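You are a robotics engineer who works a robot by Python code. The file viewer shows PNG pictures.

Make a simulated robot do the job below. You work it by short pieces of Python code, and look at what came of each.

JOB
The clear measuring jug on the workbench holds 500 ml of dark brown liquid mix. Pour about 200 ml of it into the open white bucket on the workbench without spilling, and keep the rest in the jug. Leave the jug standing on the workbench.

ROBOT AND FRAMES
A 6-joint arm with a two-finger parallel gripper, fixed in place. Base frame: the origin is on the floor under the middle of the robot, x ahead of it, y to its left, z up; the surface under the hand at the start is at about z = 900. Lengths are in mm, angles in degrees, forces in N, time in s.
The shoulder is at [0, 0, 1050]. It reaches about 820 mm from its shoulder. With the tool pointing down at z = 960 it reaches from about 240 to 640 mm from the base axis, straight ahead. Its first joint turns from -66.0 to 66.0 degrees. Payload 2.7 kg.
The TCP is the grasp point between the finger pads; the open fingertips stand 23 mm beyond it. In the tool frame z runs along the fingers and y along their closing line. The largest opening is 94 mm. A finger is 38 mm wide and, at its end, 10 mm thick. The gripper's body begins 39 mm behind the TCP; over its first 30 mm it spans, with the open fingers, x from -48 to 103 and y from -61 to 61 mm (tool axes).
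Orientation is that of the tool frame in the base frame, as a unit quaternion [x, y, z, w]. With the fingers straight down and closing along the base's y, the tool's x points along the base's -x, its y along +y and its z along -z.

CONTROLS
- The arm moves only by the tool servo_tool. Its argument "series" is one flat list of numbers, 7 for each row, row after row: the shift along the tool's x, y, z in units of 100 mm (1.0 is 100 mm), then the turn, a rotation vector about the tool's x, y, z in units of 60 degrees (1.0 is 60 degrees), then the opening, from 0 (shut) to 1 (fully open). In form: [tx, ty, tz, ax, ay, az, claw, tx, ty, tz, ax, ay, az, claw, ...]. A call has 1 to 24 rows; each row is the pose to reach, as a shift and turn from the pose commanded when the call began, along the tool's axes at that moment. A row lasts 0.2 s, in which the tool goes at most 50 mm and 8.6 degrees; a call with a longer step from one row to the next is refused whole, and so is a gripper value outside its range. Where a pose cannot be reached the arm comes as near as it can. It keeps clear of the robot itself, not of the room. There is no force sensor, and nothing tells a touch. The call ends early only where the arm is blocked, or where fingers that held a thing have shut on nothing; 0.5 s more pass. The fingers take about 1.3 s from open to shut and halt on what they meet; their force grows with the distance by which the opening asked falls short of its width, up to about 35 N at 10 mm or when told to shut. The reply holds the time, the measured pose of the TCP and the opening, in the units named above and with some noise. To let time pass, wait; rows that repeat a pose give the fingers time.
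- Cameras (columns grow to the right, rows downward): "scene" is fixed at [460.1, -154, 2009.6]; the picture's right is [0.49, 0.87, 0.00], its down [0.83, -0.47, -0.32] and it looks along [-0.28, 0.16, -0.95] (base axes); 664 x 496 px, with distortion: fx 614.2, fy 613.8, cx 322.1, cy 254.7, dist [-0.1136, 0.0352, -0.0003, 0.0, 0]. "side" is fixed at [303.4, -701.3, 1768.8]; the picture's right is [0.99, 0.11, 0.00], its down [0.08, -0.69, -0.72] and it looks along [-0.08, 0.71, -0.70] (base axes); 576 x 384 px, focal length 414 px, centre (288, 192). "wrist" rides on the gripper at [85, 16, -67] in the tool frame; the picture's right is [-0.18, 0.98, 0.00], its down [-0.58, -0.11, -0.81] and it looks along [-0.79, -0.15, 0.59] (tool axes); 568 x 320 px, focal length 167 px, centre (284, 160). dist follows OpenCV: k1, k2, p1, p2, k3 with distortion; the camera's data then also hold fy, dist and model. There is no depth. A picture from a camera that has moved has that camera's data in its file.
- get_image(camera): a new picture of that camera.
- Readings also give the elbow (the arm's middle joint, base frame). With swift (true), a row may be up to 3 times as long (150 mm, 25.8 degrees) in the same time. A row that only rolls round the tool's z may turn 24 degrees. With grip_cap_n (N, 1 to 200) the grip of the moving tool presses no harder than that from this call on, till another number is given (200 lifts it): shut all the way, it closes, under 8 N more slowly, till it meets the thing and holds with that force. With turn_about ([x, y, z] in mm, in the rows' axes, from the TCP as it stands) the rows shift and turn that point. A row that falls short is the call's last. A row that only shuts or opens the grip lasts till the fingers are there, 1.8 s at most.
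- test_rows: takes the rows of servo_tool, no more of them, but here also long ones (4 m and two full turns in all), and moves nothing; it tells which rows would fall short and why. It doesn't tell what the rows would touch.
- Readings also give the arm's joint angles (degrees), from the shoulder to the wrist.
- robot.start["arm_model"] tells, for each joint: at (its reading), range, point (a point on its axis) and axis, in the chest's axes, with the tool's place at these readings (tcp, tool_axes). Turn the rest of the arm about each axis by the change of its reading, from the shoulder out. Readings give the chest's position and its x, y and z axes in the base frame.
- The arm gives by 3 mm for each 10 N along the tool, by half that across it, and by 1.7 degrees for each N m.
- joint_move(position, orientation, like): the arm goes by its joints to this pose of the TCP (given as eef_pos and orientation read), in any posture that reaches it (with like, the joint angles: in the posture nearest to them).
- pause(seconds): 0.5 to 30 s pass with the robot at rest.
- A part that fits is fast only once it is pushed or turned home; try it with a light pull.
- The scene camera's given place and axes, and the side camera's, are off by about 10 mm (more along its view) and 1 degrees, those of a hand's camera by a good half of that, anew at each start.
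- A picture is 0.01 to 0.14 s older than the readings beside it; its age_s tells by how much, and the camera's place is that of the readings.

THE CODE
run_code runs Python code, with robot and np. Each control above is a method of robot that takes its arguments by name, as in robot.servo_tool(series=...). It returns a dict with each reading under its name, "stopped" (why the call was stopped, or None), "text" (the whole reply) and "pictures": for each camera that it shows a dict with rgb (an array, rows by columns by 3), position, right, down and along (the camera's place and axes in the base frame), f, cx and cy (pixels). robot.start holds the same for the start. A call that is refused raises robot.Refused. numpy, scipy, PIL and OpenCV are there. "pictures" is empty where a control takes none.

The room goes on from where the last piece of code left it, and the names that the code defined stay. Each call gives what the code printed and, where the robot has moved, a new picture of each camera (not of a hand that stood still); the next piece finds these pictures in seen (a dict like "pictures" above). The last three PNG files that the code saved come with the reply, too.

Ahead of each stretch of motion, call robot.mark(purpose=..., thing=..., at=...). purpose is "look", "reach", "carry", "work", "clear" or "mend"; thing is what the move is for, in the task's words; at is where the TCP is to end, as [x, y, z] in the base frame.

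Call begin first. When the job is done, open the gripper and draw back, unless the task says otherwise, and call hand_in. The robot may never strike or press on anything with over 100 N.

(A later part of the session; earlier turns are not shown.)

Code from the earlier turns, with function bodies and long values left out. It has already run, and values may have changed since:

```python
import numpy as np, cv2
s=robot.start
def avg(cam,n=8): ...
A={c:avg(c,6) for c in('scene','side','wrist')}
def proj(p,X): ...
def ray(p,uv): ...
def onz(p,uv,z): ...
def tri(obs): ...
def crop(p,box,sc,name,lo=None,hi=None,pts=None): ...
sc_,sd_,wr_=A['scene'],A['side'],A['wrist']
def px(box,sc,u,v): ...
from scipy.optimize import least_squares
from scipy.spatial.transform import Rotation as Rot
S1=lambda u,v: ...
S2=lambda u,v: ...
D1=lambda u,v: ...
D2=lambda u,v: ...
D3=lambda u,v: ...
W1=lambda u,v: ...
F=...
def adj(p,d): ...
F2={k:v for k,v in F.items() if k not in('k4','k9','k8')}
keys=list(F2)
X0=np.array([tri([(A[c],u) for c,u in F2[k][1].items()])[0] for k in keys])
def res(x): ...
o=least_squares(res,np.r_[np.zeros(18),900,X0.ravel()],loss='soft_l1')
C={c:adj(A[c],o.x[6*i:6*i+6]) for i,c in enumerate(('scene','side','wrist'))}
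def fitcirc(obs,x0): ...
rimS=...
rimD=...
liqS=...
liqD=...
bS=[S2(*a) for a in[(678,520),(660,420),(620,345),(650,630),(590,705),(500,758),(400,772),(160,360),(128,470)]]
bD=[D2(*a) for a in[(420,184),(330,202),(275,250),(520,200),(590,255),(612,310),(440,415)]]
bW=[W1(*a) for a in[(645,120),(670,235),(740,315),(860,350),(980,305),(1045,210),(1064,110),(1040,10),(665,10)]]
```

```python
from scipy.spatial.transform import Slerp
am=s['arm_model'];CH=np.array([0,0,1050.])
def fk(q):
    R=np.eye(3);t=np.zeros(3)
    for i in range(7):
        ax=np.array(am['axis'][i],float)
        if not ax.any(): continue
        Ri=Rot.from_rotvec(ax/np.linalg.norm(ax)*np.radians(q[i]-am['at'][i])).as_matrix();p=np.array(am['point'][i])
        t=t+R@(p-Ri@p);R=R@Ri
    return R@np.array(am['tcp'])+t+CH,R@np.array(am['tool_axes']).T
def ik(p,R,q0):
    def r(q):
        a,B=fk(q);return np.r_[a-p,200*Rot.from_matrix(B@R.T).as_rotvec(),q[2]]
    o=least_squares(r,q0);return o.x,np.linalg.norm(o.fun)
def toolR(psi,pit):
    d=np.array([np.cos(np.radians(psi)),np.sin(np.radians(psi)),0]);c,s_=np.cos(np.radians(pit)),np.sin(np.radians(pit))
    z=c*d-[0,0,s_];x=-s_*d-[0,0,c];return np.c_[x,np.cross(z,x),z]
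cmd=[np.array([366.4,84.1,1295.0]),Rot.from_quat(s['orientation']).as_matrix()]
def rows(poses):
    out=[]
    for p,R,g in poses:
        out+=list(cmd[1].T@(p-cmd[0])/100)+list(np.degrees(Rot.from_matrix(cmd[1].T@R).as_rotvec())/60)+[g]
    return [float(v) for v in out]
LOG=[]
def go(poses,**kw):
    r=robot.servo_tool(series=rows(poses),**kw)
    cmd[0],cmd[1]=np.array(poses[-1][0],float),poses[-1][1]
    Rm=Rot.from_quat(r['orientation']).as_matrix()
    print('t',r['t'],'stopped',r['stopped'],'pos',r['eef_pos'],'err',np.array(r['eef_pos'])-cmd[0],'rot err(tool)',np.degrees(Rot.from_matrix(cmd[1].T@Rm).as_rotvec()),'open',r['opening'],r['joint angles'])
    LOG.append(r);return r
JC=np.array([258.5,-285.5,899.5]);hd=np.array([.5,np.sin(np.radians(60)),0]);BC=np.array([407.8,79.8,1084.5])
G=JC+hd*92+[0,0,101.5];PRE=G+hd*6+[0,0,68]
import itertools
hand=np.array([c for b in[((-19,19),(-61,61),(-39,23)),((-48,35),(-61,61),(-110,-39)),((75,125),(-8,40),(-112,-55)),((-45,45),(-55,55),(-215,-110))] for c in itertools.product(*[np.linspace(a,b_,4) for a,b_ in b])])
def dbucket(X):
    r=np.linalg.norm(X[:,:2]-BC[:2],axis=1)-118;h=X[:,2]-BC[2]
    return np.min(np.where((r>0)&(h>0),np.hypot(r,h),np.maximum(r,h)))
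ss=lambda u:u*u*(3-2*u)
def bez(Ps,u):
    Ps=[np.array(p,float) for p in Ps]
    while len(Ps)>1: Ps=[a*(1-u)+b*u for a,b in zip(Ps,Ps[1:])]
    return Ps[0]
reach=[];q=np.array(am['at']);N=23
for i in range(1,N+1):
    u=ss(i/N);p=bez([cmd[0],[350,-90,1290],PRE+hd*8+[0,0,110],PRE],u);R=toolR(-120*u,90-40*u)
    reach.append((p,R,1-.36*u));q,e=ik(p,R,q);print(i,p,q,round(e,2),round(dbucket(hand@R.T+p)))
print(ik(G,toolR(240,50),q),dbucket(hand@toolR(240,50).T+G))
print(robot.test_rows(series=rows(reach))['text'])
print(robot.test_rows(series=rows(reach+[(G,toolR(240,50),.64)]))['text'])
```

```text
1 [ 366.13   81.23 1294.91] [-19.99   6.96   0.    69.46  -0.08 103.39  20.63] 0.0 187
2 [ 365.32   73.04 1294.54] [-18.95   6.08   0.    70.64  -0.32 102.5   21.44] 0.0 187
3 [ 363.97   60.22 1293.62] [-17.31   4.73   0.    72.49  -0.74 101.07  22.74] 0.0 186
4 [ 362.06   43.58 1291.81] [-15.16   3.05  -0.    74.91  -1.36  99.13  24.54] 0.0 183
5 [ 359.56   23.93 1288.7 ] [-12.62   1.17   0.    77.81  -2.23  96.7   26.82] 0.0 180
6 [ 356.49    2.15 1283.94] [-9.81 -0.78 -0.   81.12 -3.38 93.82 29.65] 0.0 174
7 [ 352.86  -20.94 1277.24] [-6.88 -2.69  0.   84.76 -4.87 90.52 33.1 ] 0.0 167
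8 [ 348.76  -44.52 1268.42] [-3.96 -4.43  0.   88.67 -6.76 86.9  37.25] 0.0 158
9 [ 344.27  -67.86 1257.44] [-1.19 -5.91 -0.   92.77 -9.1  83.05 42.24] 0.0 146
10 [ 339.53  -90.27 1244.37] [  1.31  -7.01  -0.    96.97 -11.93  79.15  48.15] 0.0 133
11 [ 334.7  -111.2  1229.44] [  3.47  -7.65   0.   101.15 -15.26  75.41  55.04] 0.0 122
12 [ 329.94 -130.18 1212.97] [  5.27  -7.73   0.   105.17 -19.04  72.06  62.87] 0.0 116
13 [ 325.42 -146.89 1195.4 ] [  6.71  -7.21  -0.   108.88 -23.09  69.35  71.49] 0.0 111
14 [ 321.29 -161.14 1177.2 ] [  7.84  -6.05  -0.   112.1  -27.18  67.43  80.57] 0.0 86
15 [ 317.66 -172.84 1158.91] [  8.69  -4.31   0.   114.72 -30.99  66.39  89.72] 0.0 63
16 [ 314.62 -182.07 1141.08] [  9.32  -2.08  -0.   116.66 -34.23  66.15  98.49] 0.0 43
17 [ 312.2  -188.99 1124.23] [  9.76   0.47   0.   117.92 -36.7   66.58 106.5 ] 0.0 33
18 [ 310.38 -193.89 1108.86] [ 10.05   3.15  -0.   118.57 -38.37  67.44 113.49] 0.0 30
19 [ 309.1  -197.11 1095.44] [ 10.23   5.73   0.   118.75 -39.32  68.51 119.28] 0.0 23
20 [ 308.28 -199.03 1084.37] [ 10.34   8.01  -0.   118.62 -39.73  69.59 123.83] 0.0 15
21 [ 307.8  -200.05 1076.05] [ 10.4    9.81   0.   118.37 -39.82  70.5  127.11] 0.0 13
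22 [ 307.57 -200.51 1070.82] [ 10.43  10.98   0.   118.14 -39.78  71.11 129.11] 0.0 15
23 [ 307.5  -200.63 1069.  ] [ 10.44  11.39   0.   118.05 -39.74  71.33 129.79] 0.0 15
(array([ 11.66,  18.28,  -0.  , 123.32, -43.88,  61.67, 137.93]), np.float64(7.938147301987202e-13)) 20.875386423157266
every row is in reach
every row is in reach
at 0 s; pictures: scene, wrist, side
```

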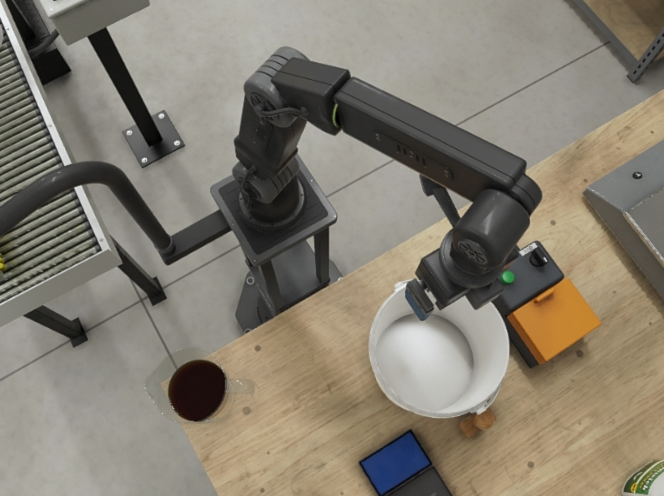

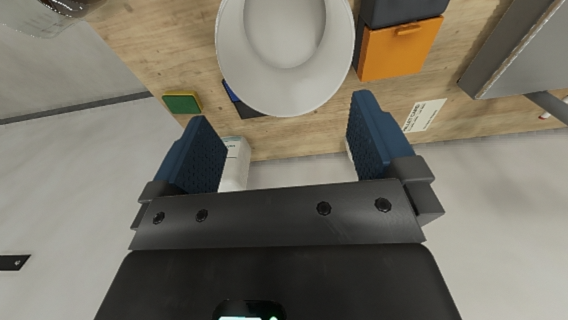

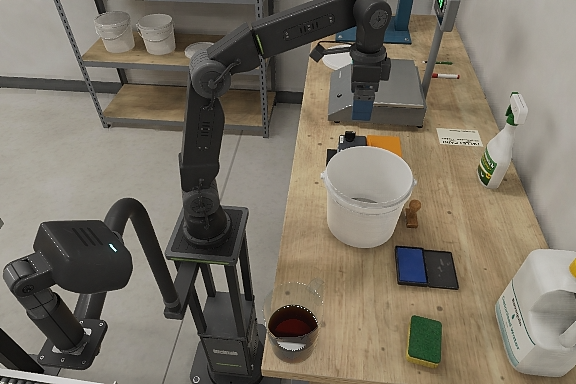

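```python
def ony(p,uv,y):
    d=ray(p,uv); return p['position']+d*(y-p['position'][1])/d[1]
for a in[(135,385),(200,305),(190,437),(250,350),(210,290),(420,370),(705,420),(690,560)]:
    print(a,[cmd[1].T@(ony(C['side'],D3(*a),y)-cmd[0]) for y in(88,103,118)])
crop(C['side'],(290,0,430,140),6,'a.png',pts=[(hand@cmd[1].T+cmd[0],(255,0,0))])
crop(C['scene'],(390,150,560,330),5,'b.png',pts=[(hand@cmd[1].T+cmd[0],(255,0,0))])
RG=toolR(240,50);LIP=RG.T@(JC-hd*71+[0,0,143.5]-G);print('lip in tool',LIP)
q=np.array([11.66,18.28,0,123.32,-43.88,61.67,137.93])
for psi in(280,295,310):
    d=toolR(psi,0)[:,2]
    for tilt,zl in[(0,1260),(25,1220),(45,1160),(55,1135),(68,1125)]:
        R=toolR(psi,50+tilt);lip=np.r_[(BC-35*d)[:2],zl];p=lip-R@LIP
        qq,e=ik(p,R,q);print(psi,tilt,p,qq,round(e,1))
```

```text
(135, 385) [array([114.31,   3.67, -84.72]), array([115.3 ,  18.67, -77.28]), array([116.3 ,  33.67, -69.84])]
(200, 305) [array([  96.67,    3.71, -109.26]), array([  97.32,   18.71, -102.29]), array([ 97.98,  33.7 , -95.32])]
(190, 437) [array([ 97.95,   3.7 , -69.49]), array([ 98.63,  18.7 , -61.76]), array([ 99.31,  33.7 , -54.03])]
(250, 350) [array([ 82.01,   3.74, -96.66]), array([ 82.39,  18.74, -89.45]), array([ 82.77,  33.73, -82.24])]
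(210, 290) [array([  94.06,    3.71, -113.71]), array([  94.66,   18.71, -106.83]), array([ 95.27,  33.71, -99.94])]
(420, 370) [array([ 33.88,   3.83, -92.83]), array([ 33.34,  18.83, -85.54]), array([ 32.79,  33.83, -78.26])]
(705, 420) [array([-47.21,   3.99, -81.52]), array([-49.31,  19.  , -74.02]), array([-51.4 ,  34.  , -66.52])]
(690, 560) [array([-49.91,   4.  , -37.78]), array([-52.06,  19.  , -29.44]), array([-54.2 ,  34.01, -21.11])]
lip in tool [-151.86    0.     72.6 ]
280 0 [ 373.42  274.79 1218.  ] [-51.83  33.37  -0.    57.67 -31.76 114.51 125.04] 0.0
280 25 [ 372.99  277.23 1250.82] [-46.92  28.43  -0.    50.62 -12.69 109.65 123.55] 0.0
280 45 [ 376.55  257.02 1245.56] [-38.77  19.88  -0.    60.87   4.41  96.82 119.39] 0.0
280 55 [ 379.51  240.22 1244.43] [-33.14  16.33  -0.    65.59  13.77  92.01 114.36] 0.0
280 68 [ 384.36  212.75 1260.4 ] [-24.42  13.66  -0.    66.99  27.05  91.62 107.05] 0.0
295 0 [ 324.12  259.25 1218.  ] [-57.45  18.34   0.    80.61 -33.8  102.81 121.26] 0.0
295 25 [ 323.07  261.49 1250.82] [-51.11  15.01  -0.    70.42 -13.7  101.   114.24] 0.0
295 45 [ 331.75  242.9  1245.56] [-40.97  11.24  -0.    72.56   4.82  94.81 106.43] 0.0
295 55 [ 338.96  227.44 1244.43] [-34.3   10.22  -0.    73.5   14.83  93.68 100.59] 0.0
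295 68 [ 350.75  202.15 1260.4 ] [-24.59  10.86  -0.    70.47  28.28  97.84  93.73] 0.0
310 0 [ 280.53  231.48 1218.  ] [-62.39   4.38   0.    98.79 -36.55  93.67 115.56] 0.0
310 25 [ 278.94  233.38 1250.82] [-54.29   2.9    0.    85.61 -14.59  95.11 103.44] 0.0
310 45 [ 292.13  217.65 1245.56] [-41.97   3.02  -0.    82.52   5.01  94.28  92.35] 0.0
310 55 [ 303.09  204.59 1244.43] [-34.44   4.37   0.    80.59  15.02  96.31  85.93] 0.0
310 68 [ 321.02  183.22 1260.4 ] [-24.33   8.2    0.    73.88  27.81 104.32  79.8 ] 0.0
at 0 s; pictures: a.png, b.png
```

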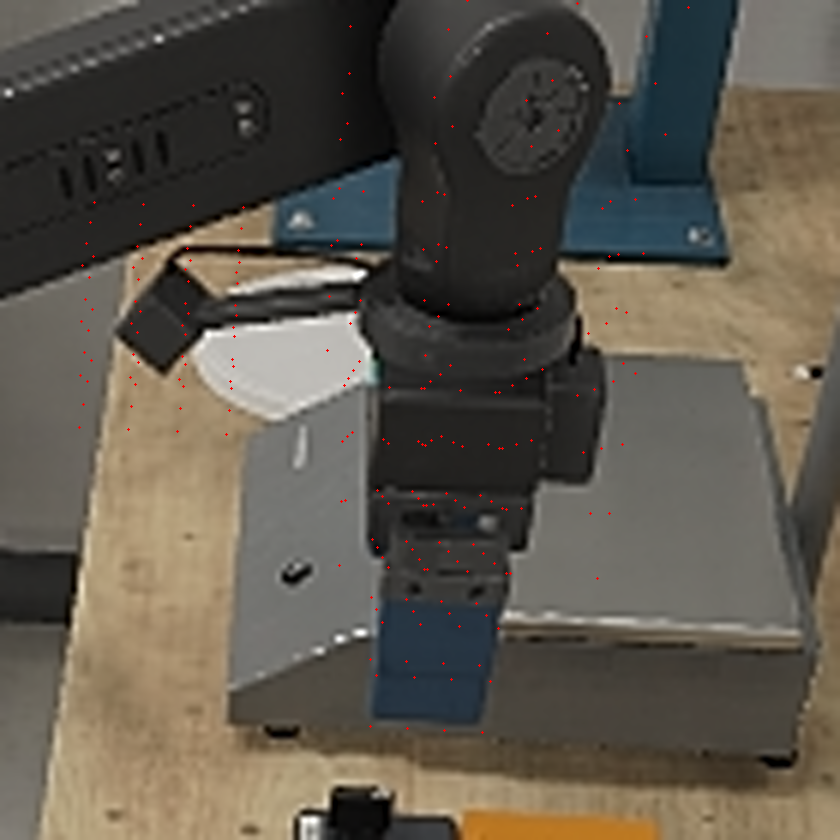

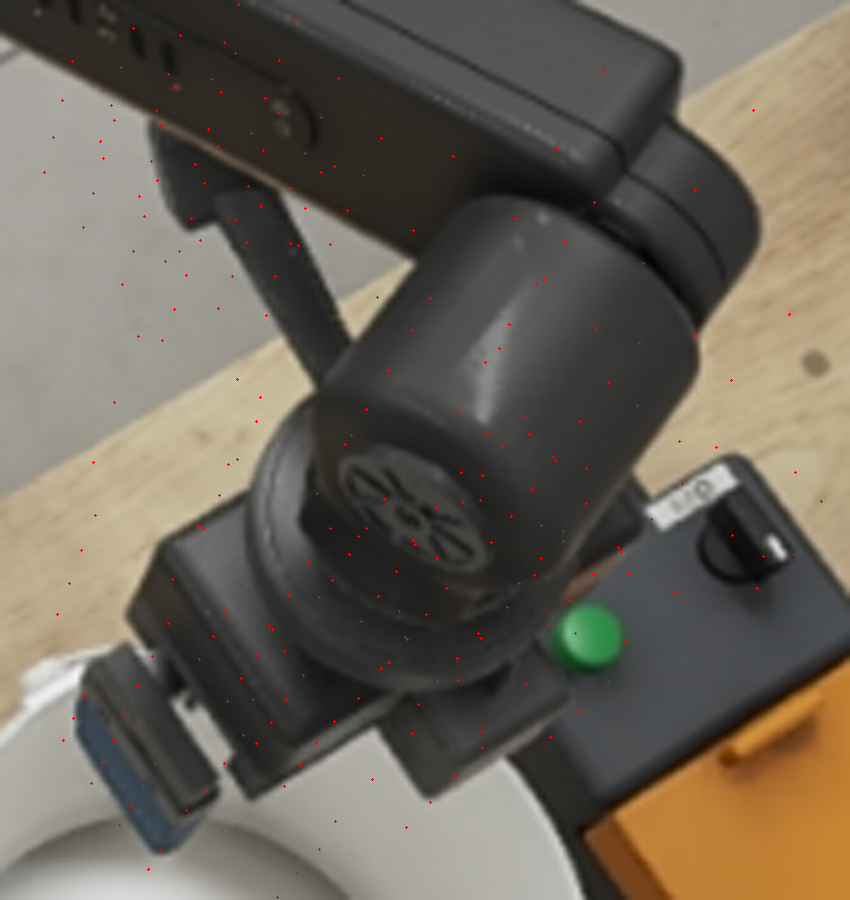

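```python
PRE=G+hd*3+[0,0,68]
reach=[]
for i in range(1,N+1):
    u=ss(i/N);p=bez([cmd[0],[345,-100,1290],PRE+[0,0,110],PRE],u);R=toolR(-120*u,90-40*u)
    reach.append((p,R,1-.30*u))
robot.mark(purpose='reach',thing='handle of the measuring jug',at=[float(v) for v in G])
r=go(reach)
B={c:avg(c,5) for c in('scene','side','wrist')}
crop(B['wrist'],(120,0,440,200),4,'a.png')
```

```text
t 5.2 stopped None pos [306.3, -204.0, 1067.1] err [ 0.3  -0.77 -1.9 ] rot err(tool) [ 0.14  0.16 -0.16] open 64.9 [10.9, 11.5, 0.0, 118.1, -39.8, 70.9, 129.4]
at 5 s; pictures: scene, wrist, side, a.png
```

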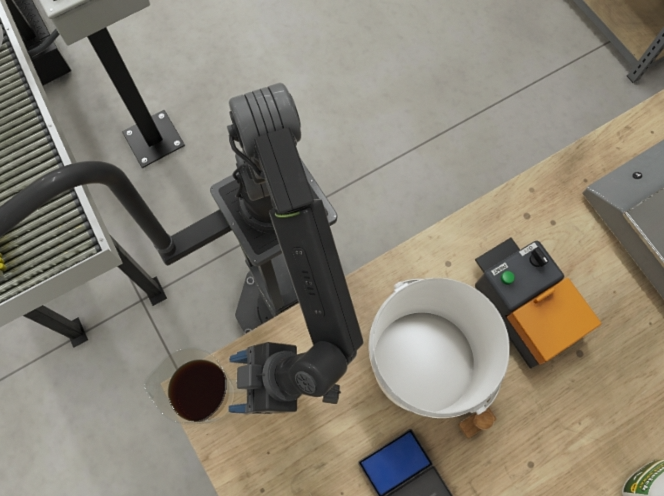

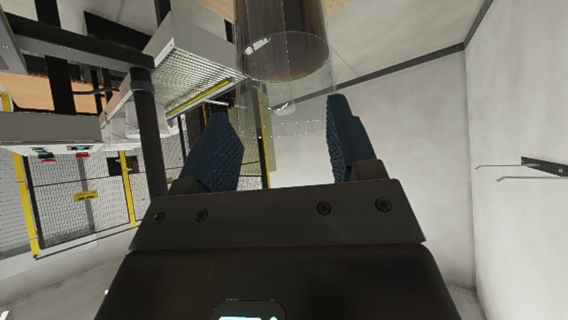

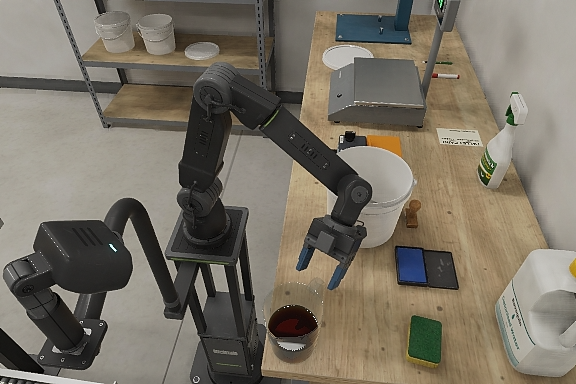

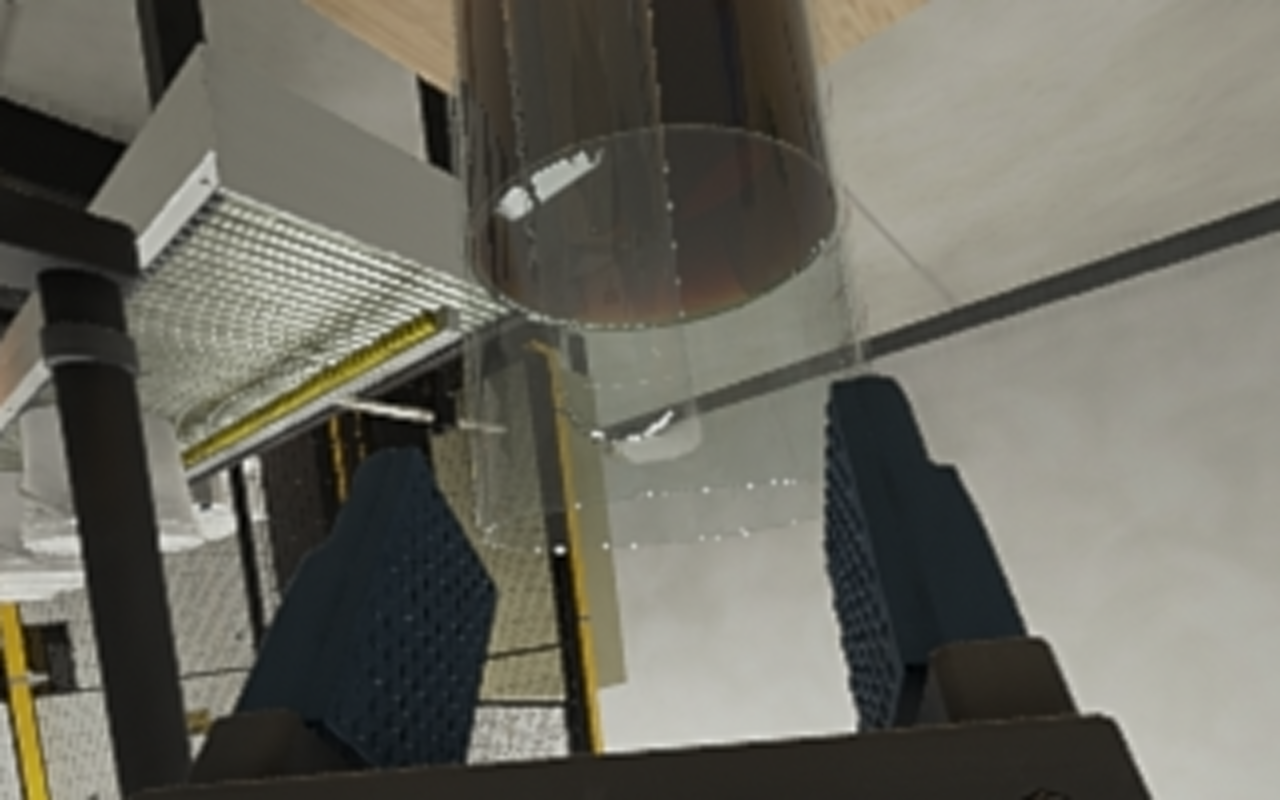

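```python
ADJ={'scene':o.x[0:6].copy(),'side':o.x[6:12].copy()}
def circ(c,r,n=120):
    a=np.linspace(0,2*np.pi,n,endpoint=False);return np.c_[c[0]+r*np.cos(a),c[1]+r*np.sin(a),np.full(n,c[2])]
lat=np.array([-hd[1],hd[0],0])
def handle(JC,ro=100,zt=129,w=10.5):
    pr=[(r_,zt) for r_ in np.arange(57,ro-15,2)]+[(ro-15+15*np.sin(a),zt-15+15*np.cos(a)) for a in np.linspace(0,np.pi/2,10)]+[(ro,z) for z in np.arange(zt-15,35,-2)]
    return np.array([JC+hd*a+[0,0,b]+lat*k for a,b in pr for k in(-w,w)])
Rm=Rot.from_quat(r['orientation']).as_matrix();pm=np.array(r['eef_pos'])
def fing(op): return np.array([(x,y,z) for y in(-op/2,op/2) for x,z in [(x,23) for x in np.arange(-19,20,2)]+[(x,z) for x in(-19,19) for z in np.arange(-23,23,2)]])
pts=[(circ(JC+[0,0,143.5],59),(255,0,0)),(circ(JC+[0,0,71.5],51),(0,255,0)),(circ(JC,48),(0,255,255)),(handle(JC),(255,255,0)),(fing(64.9)@Rm.T+pm,(255,0,255))]
crop(B['wrist'],(200,0,380,190),6,'a.png',20,170,pts=pts)
crop(adj(B['scene'],ADJ['scene']),(130,325,300,445),6,'b.png',pts=pts)
crop(adj(B['side'],ADJ['side']),(245,225,375,384),7,'c.png',pts=pts)
print({a:b for a,b in B['wrist'].items() if a[:3]!='rgb'})
```

```text
{'position': array([ 374.6, -117.5, 1064.8]), 'right': array([ 0.78, -0.61,  0.12]), 'down': array([-0.06,  0.11,  0.99]), 'along': array([-0.62, -0.78,  0.05]), 'f': 167.2, 'cx': 284.0, 'cy': 160.0, 'age_s': 0.044, 't': None}
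at 5 s; pictures: a.png, b.png, c.png
```

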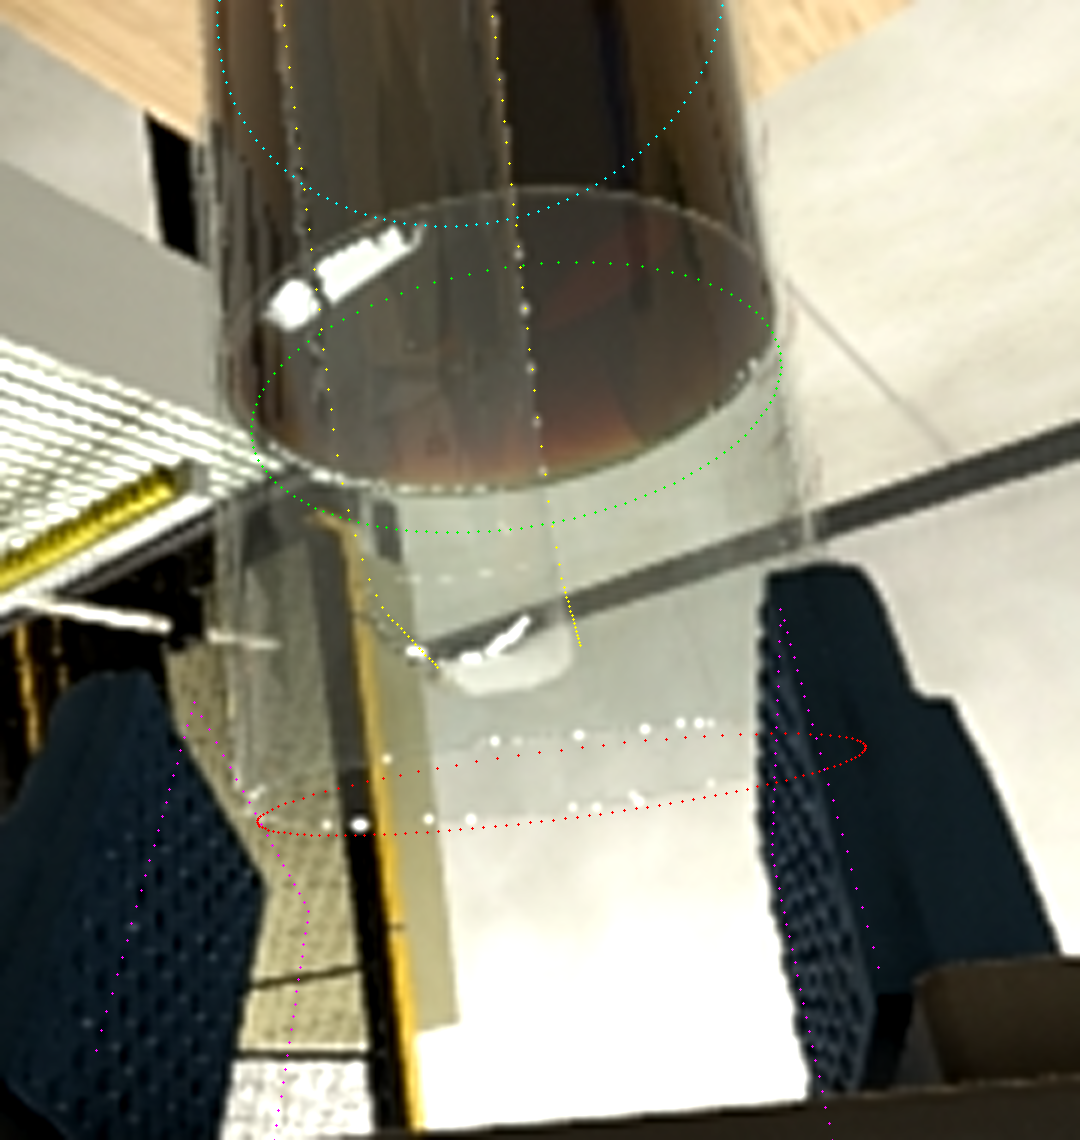

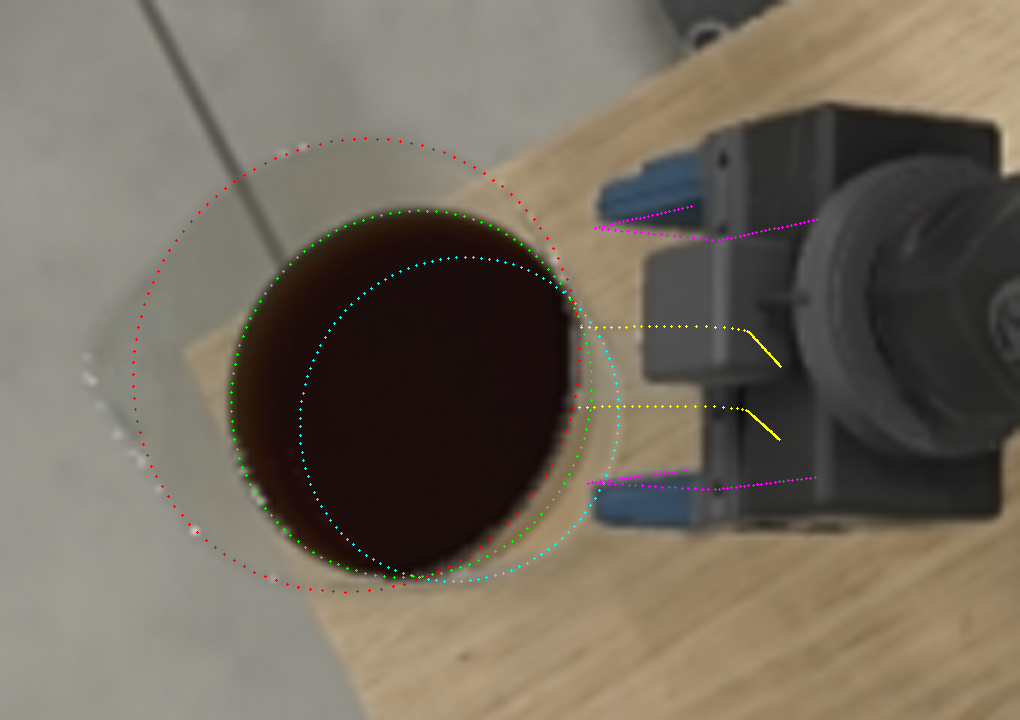

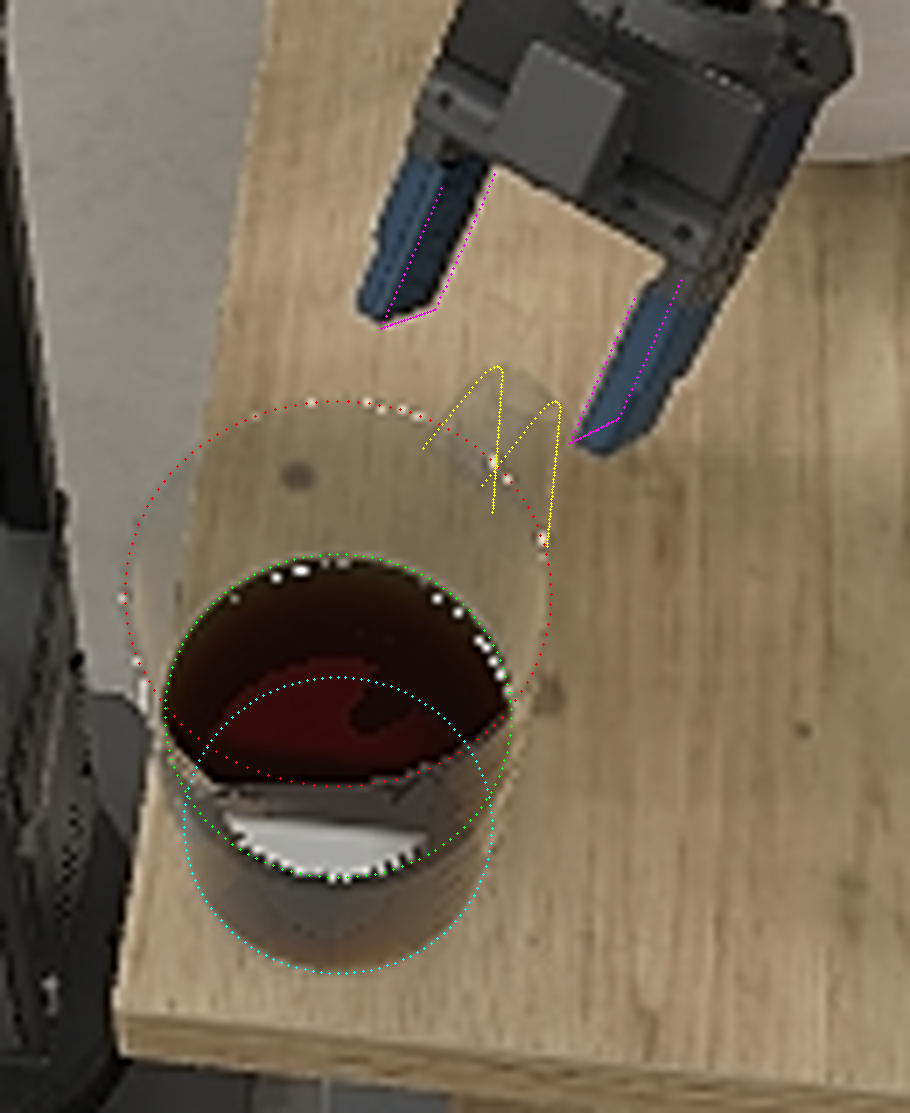

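```python
crop(B['wrist'],(120,80,450,260),5,'a.png',0,110)
crop(A['wrist'],(120,80,450,260),5,'b.png',0,110)
crop(B['wrist'],(0,0,568,320),3,'c.png')
```

```text
at 5 s; pictures: a.png, b.png, c.png
```

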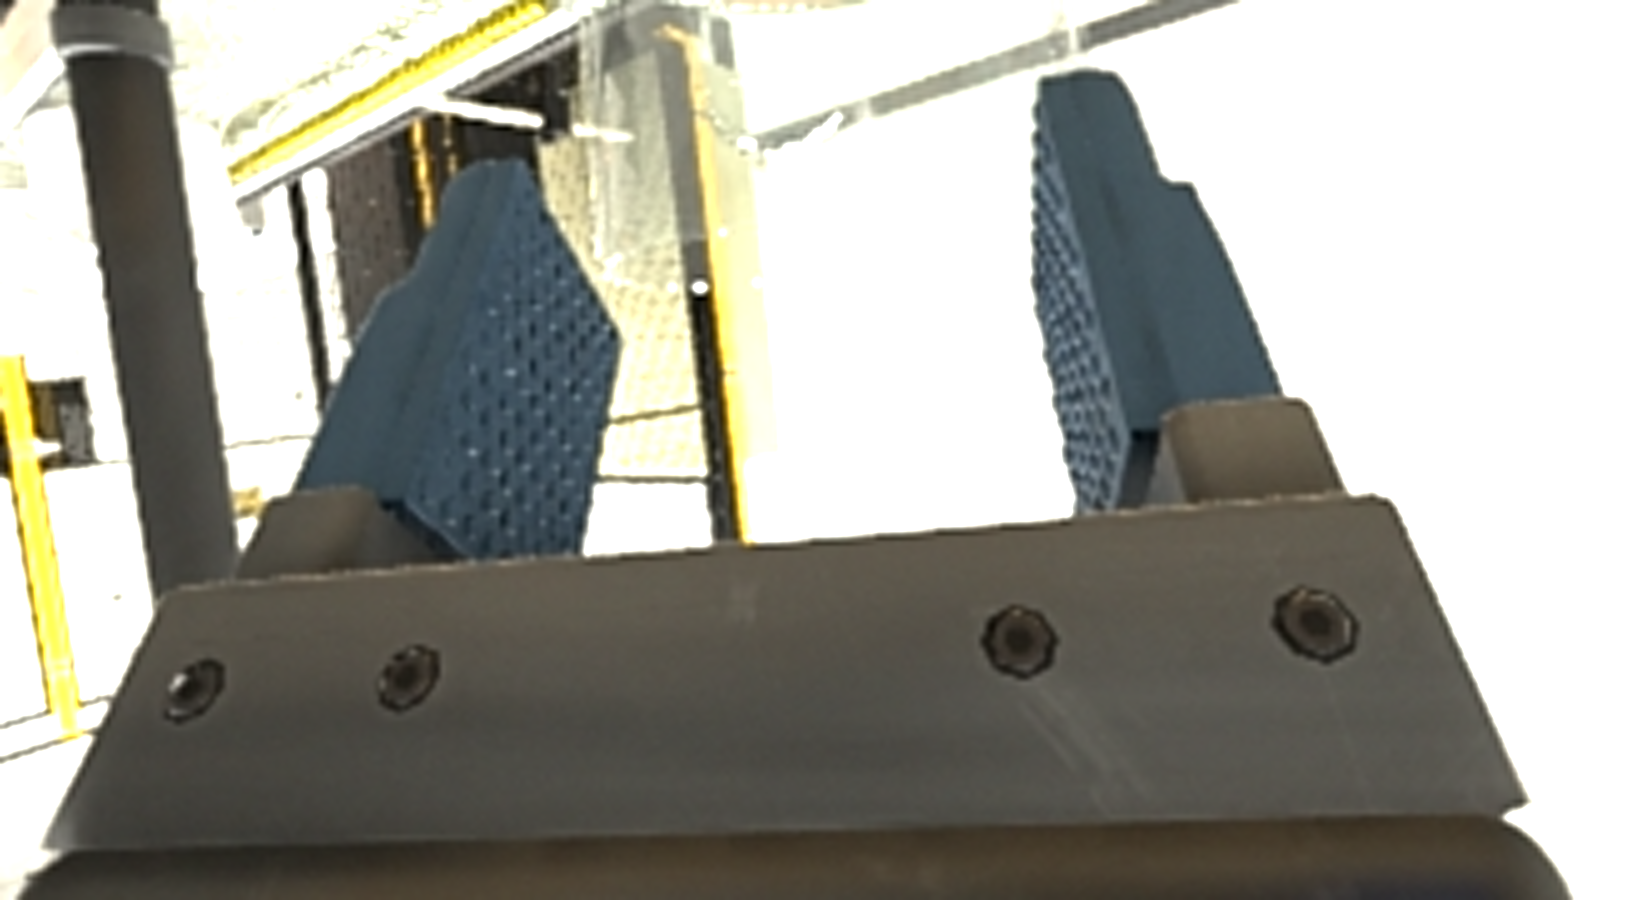

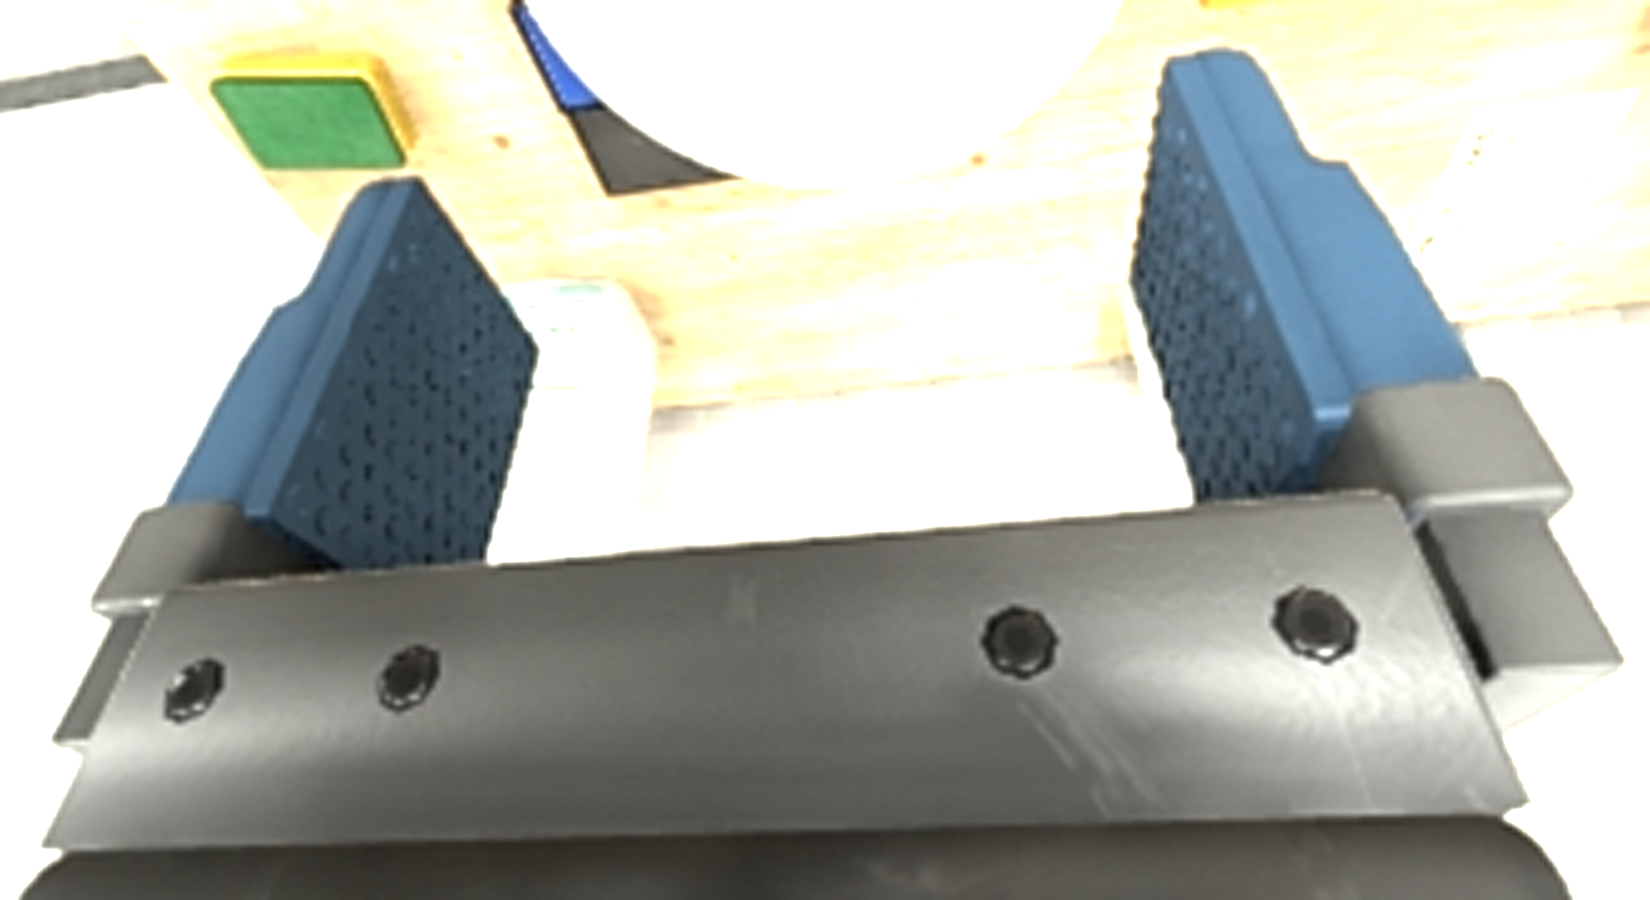

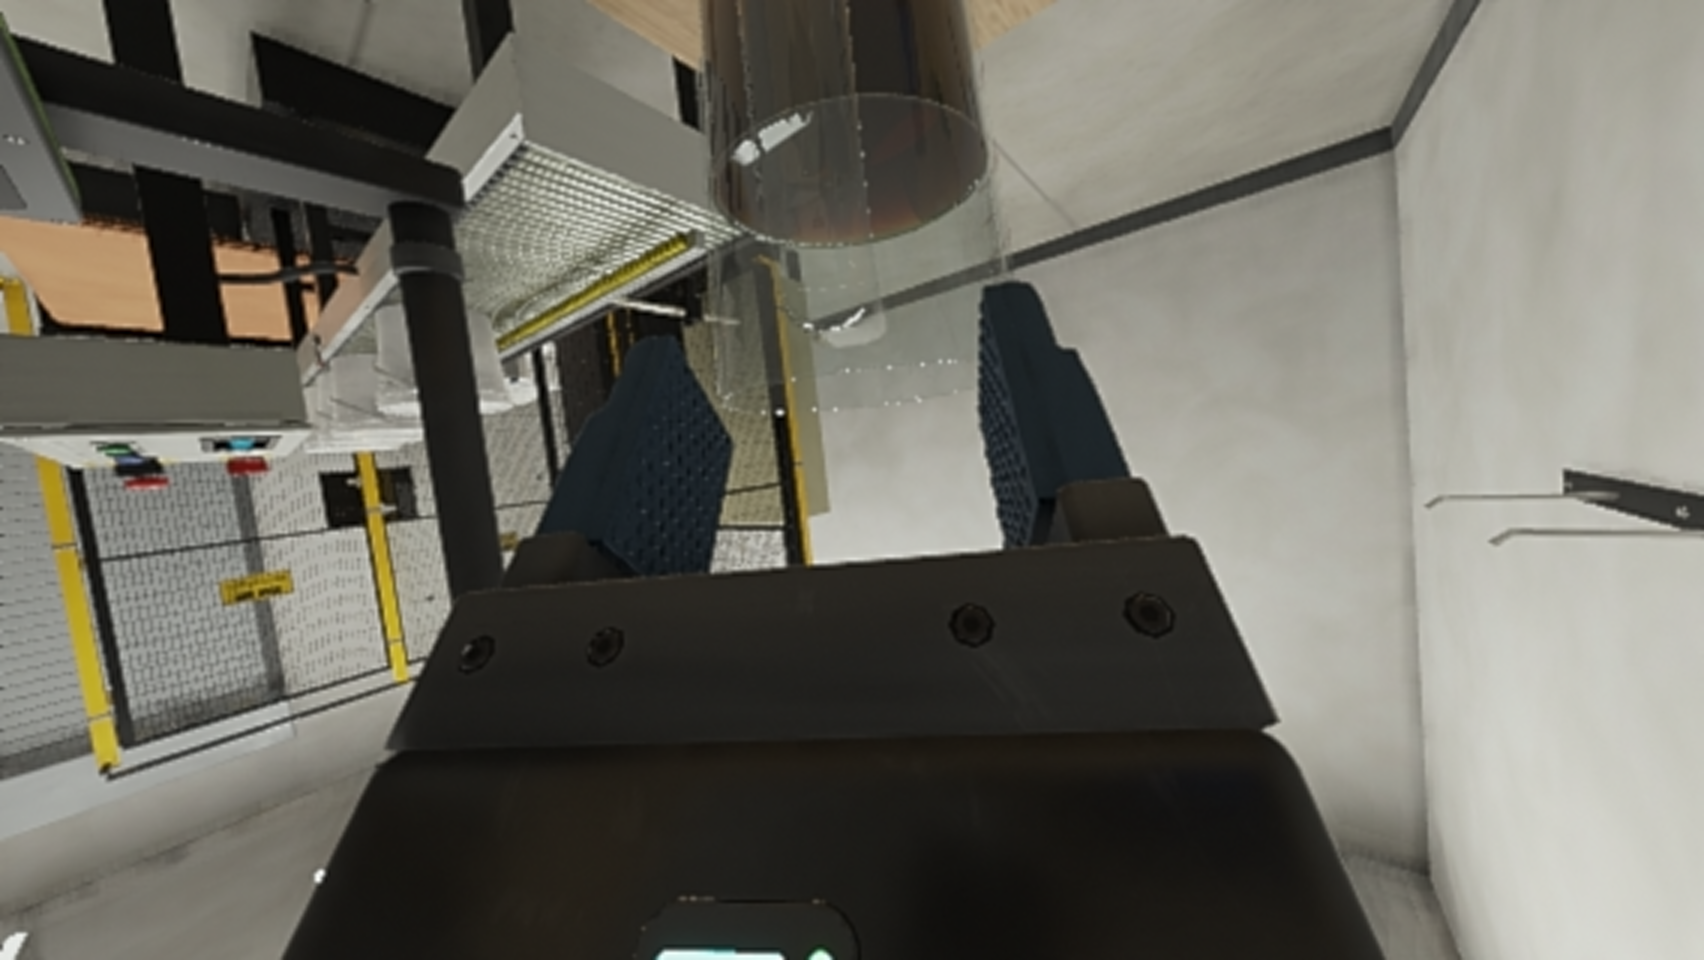

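```python
def wadj(p,d):
    q=dict(p);M=np.c_[p['right'],p['down'],p['along']];U,_,Vt=np.linalg.svd(M);M=U@Vt
    q['position']=p['position']+M@d[:3];M=M@Rot.from_rotvec(np.radians(d[3:6])).as_matrix()
    q['right'],q['down'],q['along']=M.T;return q
R0=Rot.from_quat(s['orientation']).as_matrix();p0=np.array(s['eef_pos'])
def incam(p,R,t):
    q={k:p[k] for k in('f','cx','cy')};q['position']=R.T@(p['position']-t)
    for a in('right','down','along'): q[a]=R.T@p[a]
    return q
print(incam(A['wrist'],R0,p0));print(incam(B['wrist'],Rm,pm))
a_,b_=incam(A['wrist'],R0,p0),incam(B['wrist'],Rm,pm)
WT={k:(a_[k]+b_[k])/2 for k in a_}
W5=lambda u,v:px((120,80),5,u,v);W6=lambda u,v:px((200,0),6,u,v)
liqW=[W6(*a) for a in[(560,186),(440,203),(340,245),(260,305),(228,375),(260,440),(330,478),(440,492),(560,478),(660,442),(740,380),(778,300),(740,235),(660,197)]]
rimW=[W6(*a) for a in[(387,759),(495,741),(579,735),(645,729),(690,723),(327,824),(360,824),(712,783)]]
def cdist(cam,us,c,r):
    Q=proj(cam,circ(c,r,360));Q2=np.roll(Q,-1,0);out=[]
    for u in us:
        i=np.argmin(((Q+Q2)/2-u)[:,0]**2+((Q+Q2)/2-u)[:,1]**2);t=Q2[i]-Q[i];t/=np.linalg.norm(t);e=u-Q[i];out.append(t[0]*e[1]-t[1]*e[0])
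    return np.array(out)
baseD=[D1(*a) for a in[(385,788),(300,766),(245,715),(470,765),(530,705)]];baseS=[S1(*a) for a in[(728,500),(700,600),(640,655),(715,420)]]
def res2(x,show=False):
    cs,cd=adj(A['scene'],x[0:6]),adj(A['side'],x[6:12]);dw=x[12:18]
    wa,wb,wt=wadj(A['wrist'],dw),wadj(B['wrist'],dw),wadj(WT,dw);cams=dict(scene=cs,side=cd,wrist=wa)
    zt=x[18];cx,cy,zr,rr,zl,rl,rb=x[19:26];w,ztip,dl,w2,z2,sx,sz,s1,s2=x[26:35];X=x[35:].reshape(-1,3);R={}
    R['prior']=np.r_[np.concatenate([np.r_[x[6*i:6*i+3]/(8*k),x[6*i+3:6*i+6]/(.8*k)] for i,k in enumerate((1,1,.55))]),(zt-900)/2,(w-17)/2,(ztip-22.5)/.7,(dl-.5)/1,(w2-19)/.7]
    r=[]
    for k,Xi in zip(keys,X):
        t,ob=F2[k]
        for c,u in ob.items(): r+=list((proj(cams[c],Xi)[0]-u)/(.4 if k[0]=='k' else 1))
        if t: r.append((Xi[2]-zt)/.3)
    R['feat']=np.array(r);r=[]
    for op,pp in[(64.9,[(525,163),(1040,78),(623,342),None,(403,503),(1128,432)]),(94.2,[(417,179),(1168,60),(540,352),(1130,280),(270,516),(1315,415)])]:
        for u,Xi in zip(pp,[(a,k*(op/2+dl),b) for a,b in[(w,ztip),(-w,ztip),(w2,z2)] for k in(-1,1)]):
            if u: r+=list((proj(wt,np.array(Xi))[0]-W5(*u))/.7)
    for u,y in zip([(194,689),(408,678),(1019,641),(1315,625)],(-s2,-s1,s1,s2)): r+=list((proj(wt,np.array([sx,y,sz]))[0]-W5(*u))/.4)
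    R['fing']=np.array(r);r=[]
    for a,b,d in[((1394,150),(1428,860),2),((47,465),(107,765),2),((365,457),(401,678),2),((1390,150),(1005,275),0)]:
        n=np.cross(ray(wb,W1(*a)),ray(wb,W1(*b)));r.append(np.degrees(n[d]/np.linalg.norm(n))/.4)
    R['lines']=np.array(r)
    R['rim']=np.r_[cdist(cs,rimS,(cx,cy,zr),rr)/.5,cdist(cd,rimD,(cx,cy,zr),rr)/.4,cdist(wb,rimW,(cx,cy,zr),rr-1)/1.]
    R['liq']=np.r_[cdist(cs,liqS,(cx,cy,zl),rl+.8)/.5,cdist(cd,liqD,(cx,cy,zl),rl)/.5,cdist(wb,liqW,(cx,cy,zl),rl)/.5]
    R['base']=np.r_[cdist(cs,baseS,(cx,cy,zt+1),rb)/1.5,cdist(cd,baseD,(cx,cy,zt+1),rb)/1]
    R['tip']=np.r_[(proj(cd,[366.4,27.5,1273])[0]-(D3(435,838)+D3(562,843))/2)/1,(proj(cs,[366.4,27.5,1273])[0]-(S2(262,305)+S2(328,403))/2)/1.5]
    # screws on the hand's other face, seen by the fixed cameras
    r=[]
    for cam,us in[(cs,[px((130,325),6,723,160),px((130,325),6,717,488)]),(cd,[px((245,225),7,444,99),px((245,225),7,683,232)])]:
        for u,y in zip(us,(-s2,s2)): r+=list((proj(cam,pm+Rm@np.array([-sx,y,sz]))[0]-u)/.6)
    R['scr']=np.array(r)
    if show:
        for k,v in R.items(): print(k,np.round(v,1))
    return np.concatenate(list(R.values()))
x0=np.r_[o.x[:12],np.zeros(6),899.5,258.5,-285.5,1043,59,969,51,48,17,22.5,.5,19,-25,25,-45,18,35,o.x[19:]]
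o2=least_squares(res2,x0,loss='soft_l1',diff_step=None);res2(o2.x,True)
print(o2.x[:18].reshape(3,6),o2.x[18:26],o2.x[26:35])
print(np.sqrt(np.diag(np.linalg.inv(o2.jac.T@o2.jac)))[12:26])
```

```text
{'f': 167.2, 'cx': 284.0, 'cy': 160.0, 'position': array([ 83.7 ,  16.43, -66.97]), 'right': array([-0.18,  0.98, -0.  ]), 'down': array([-0.58, -0.11, -0.81]), 'along': array([-0.79, -0.15,  0.59])}
{'f': 167.2, 'cx': 284.0, 'cy': 160.0, 'position': array([ 85.17,  15.97, -68.15]), 'right': array([-0.19,  0.98, -0.  ]), 'down': array([-0.58, -0.11, -0.81]), 'along': array([-0.79, -0.15,  0.59])}
prior [-0.2 -0.3 -0.1 -0.6 -0.3 -2.1 -0.8  1.1  0.5 -1.   0.2 -0.3  0.7  0.5  0.7 -0.8 -0.1 -0.6 -0.7  0.7 -0.3  0.3 -0.6]
feat [-0.2  0.   0.1 -0.3 -0.1  0.1  0.1 -0.2 -0.  -0.1  0.  -0.  -0.6  0.2  0.1 -0.8 -0.1 -0.3  0.1 -0.2  0.4  1.5  0.4  0.  -0.2  0.6  0.8 -0.1  0.1
  0.  -0.2 -0.3  0.2 -0.1  0.2 -0.2 -0.3  0.  -0.1  0.1  0.1 -0.8  0.2  0.   0.3 -0.   0.   0.4 -0.2 -0.1 -0.2  0.6 -0.3 -1.1 -0.2 -0.1 -0.3  0.4
  0.1 -0.3  0.2  0.8 -0.5  0.1 -1.1]
fing [-1.5 -0.1 -0.5  0.7  0.3 -0.1  0.5 -0.2  0.2  0.2  0.3 -0.1 -0.4 -0.   0.6 -0.1  0.3 -0.1 -0.4 -0.2  0.4 -0.  -0.2  1.3  0.1  0.2  0.1  0.  -0.3
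 -1. ]
lines [ 0.1 -0.4 -0.6 -1. ]
rim [ 0.6  0.8 -1.9  0.3 -0.7 -0.7 -0.4  0.8  1.6  1.2  1.7 -0.7 -0.9 -0.3 -0.4  0.1  0.2 -0.4 -0.2 -0.9  0.4 -0.2  0.5 -0.9 -0.7  1.   0.8  0.1 -0.
 -0.  -0.7 -0.8 -0.3  0.3  0.3 -0.1]
liq [ 0.6  0.9  0.8  0.4  0.4  0.4  0.8 -0.8 -0.6 -1.8  0.2 -0.  -0.4  0.9 -0.3 -1.1 -0.  -0.9 -2.8 -3.4  0.6 -0.2 -1.7 -1.   0.8  1.1  0.9 -0.2 -0.6
 -0.9 -2.1  0.2  0.7  0.9]
base [ 0.7  1.5  1.2  0.3 -0.2 -0.2 -0.5 -0.5 -0.9]
tip [-0.4 -0.2  0.8 -0.2]
scr [-0.2 -0.2  0.3  0.3 -0.3  0.7 -0.5  1. ]
[[-1.97 -2.05 -0.77 -0.45 -0.2  -1.64]
 [-6.09  9.2   3.67 -0.8   0.15 -0.21]
 [ 3.29  2.1   2.94 -0.34 -0.06 -0.26]] [ 898.69  259.52 -285.57 1044.31   58.83  966.63   51.42   48.15] [ 18.46  22.3    0.83  18.59 -28.46  26.3  -48.29  21.61  39.36]
[0.31 0.61 0.96 0.14 0.16 0.09 1.54 0.69 0.83 0.68 0.31 0.91 0.35 1.04]
at 5 s; pictures: none, as the robot has not moved
```

```python
ADJ={'scene':o2.x[0:6].copy(),'side':o2.x[6:12].copy(),'wrist':o2.x[12:18].copy()}
def cal(D): return {c:(wadj if c=='wrist' else adj)(D[c],ADJ[c]) for c in D}
JC=np.array([259.5,-285.6,899.5]);Ac,Bc=cal(A),cal(B)
pts=[(circ(JC+[0,0,144.8],58.8),(255,0,0)),(circ(JC+[0,0,67.1],51.4),(0,255,0)),(circ(JC,48.5),(0,255,255)),(handle(JC,97,131,10.5),(255,255,0))]
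crop(Bc['wrist'],(200,0,380,150),7,'a.png',20,170,pts=pts)
crop(Ac['scene'],(130,325,280,445),7,'b.png',60,200,pts=pts)
crop(Ac['side'],(245,265,355,384),8,'c.png',50,180,pts=pts)
```

```text
at 5 s; pictures: a.png, b.png, c.png
```

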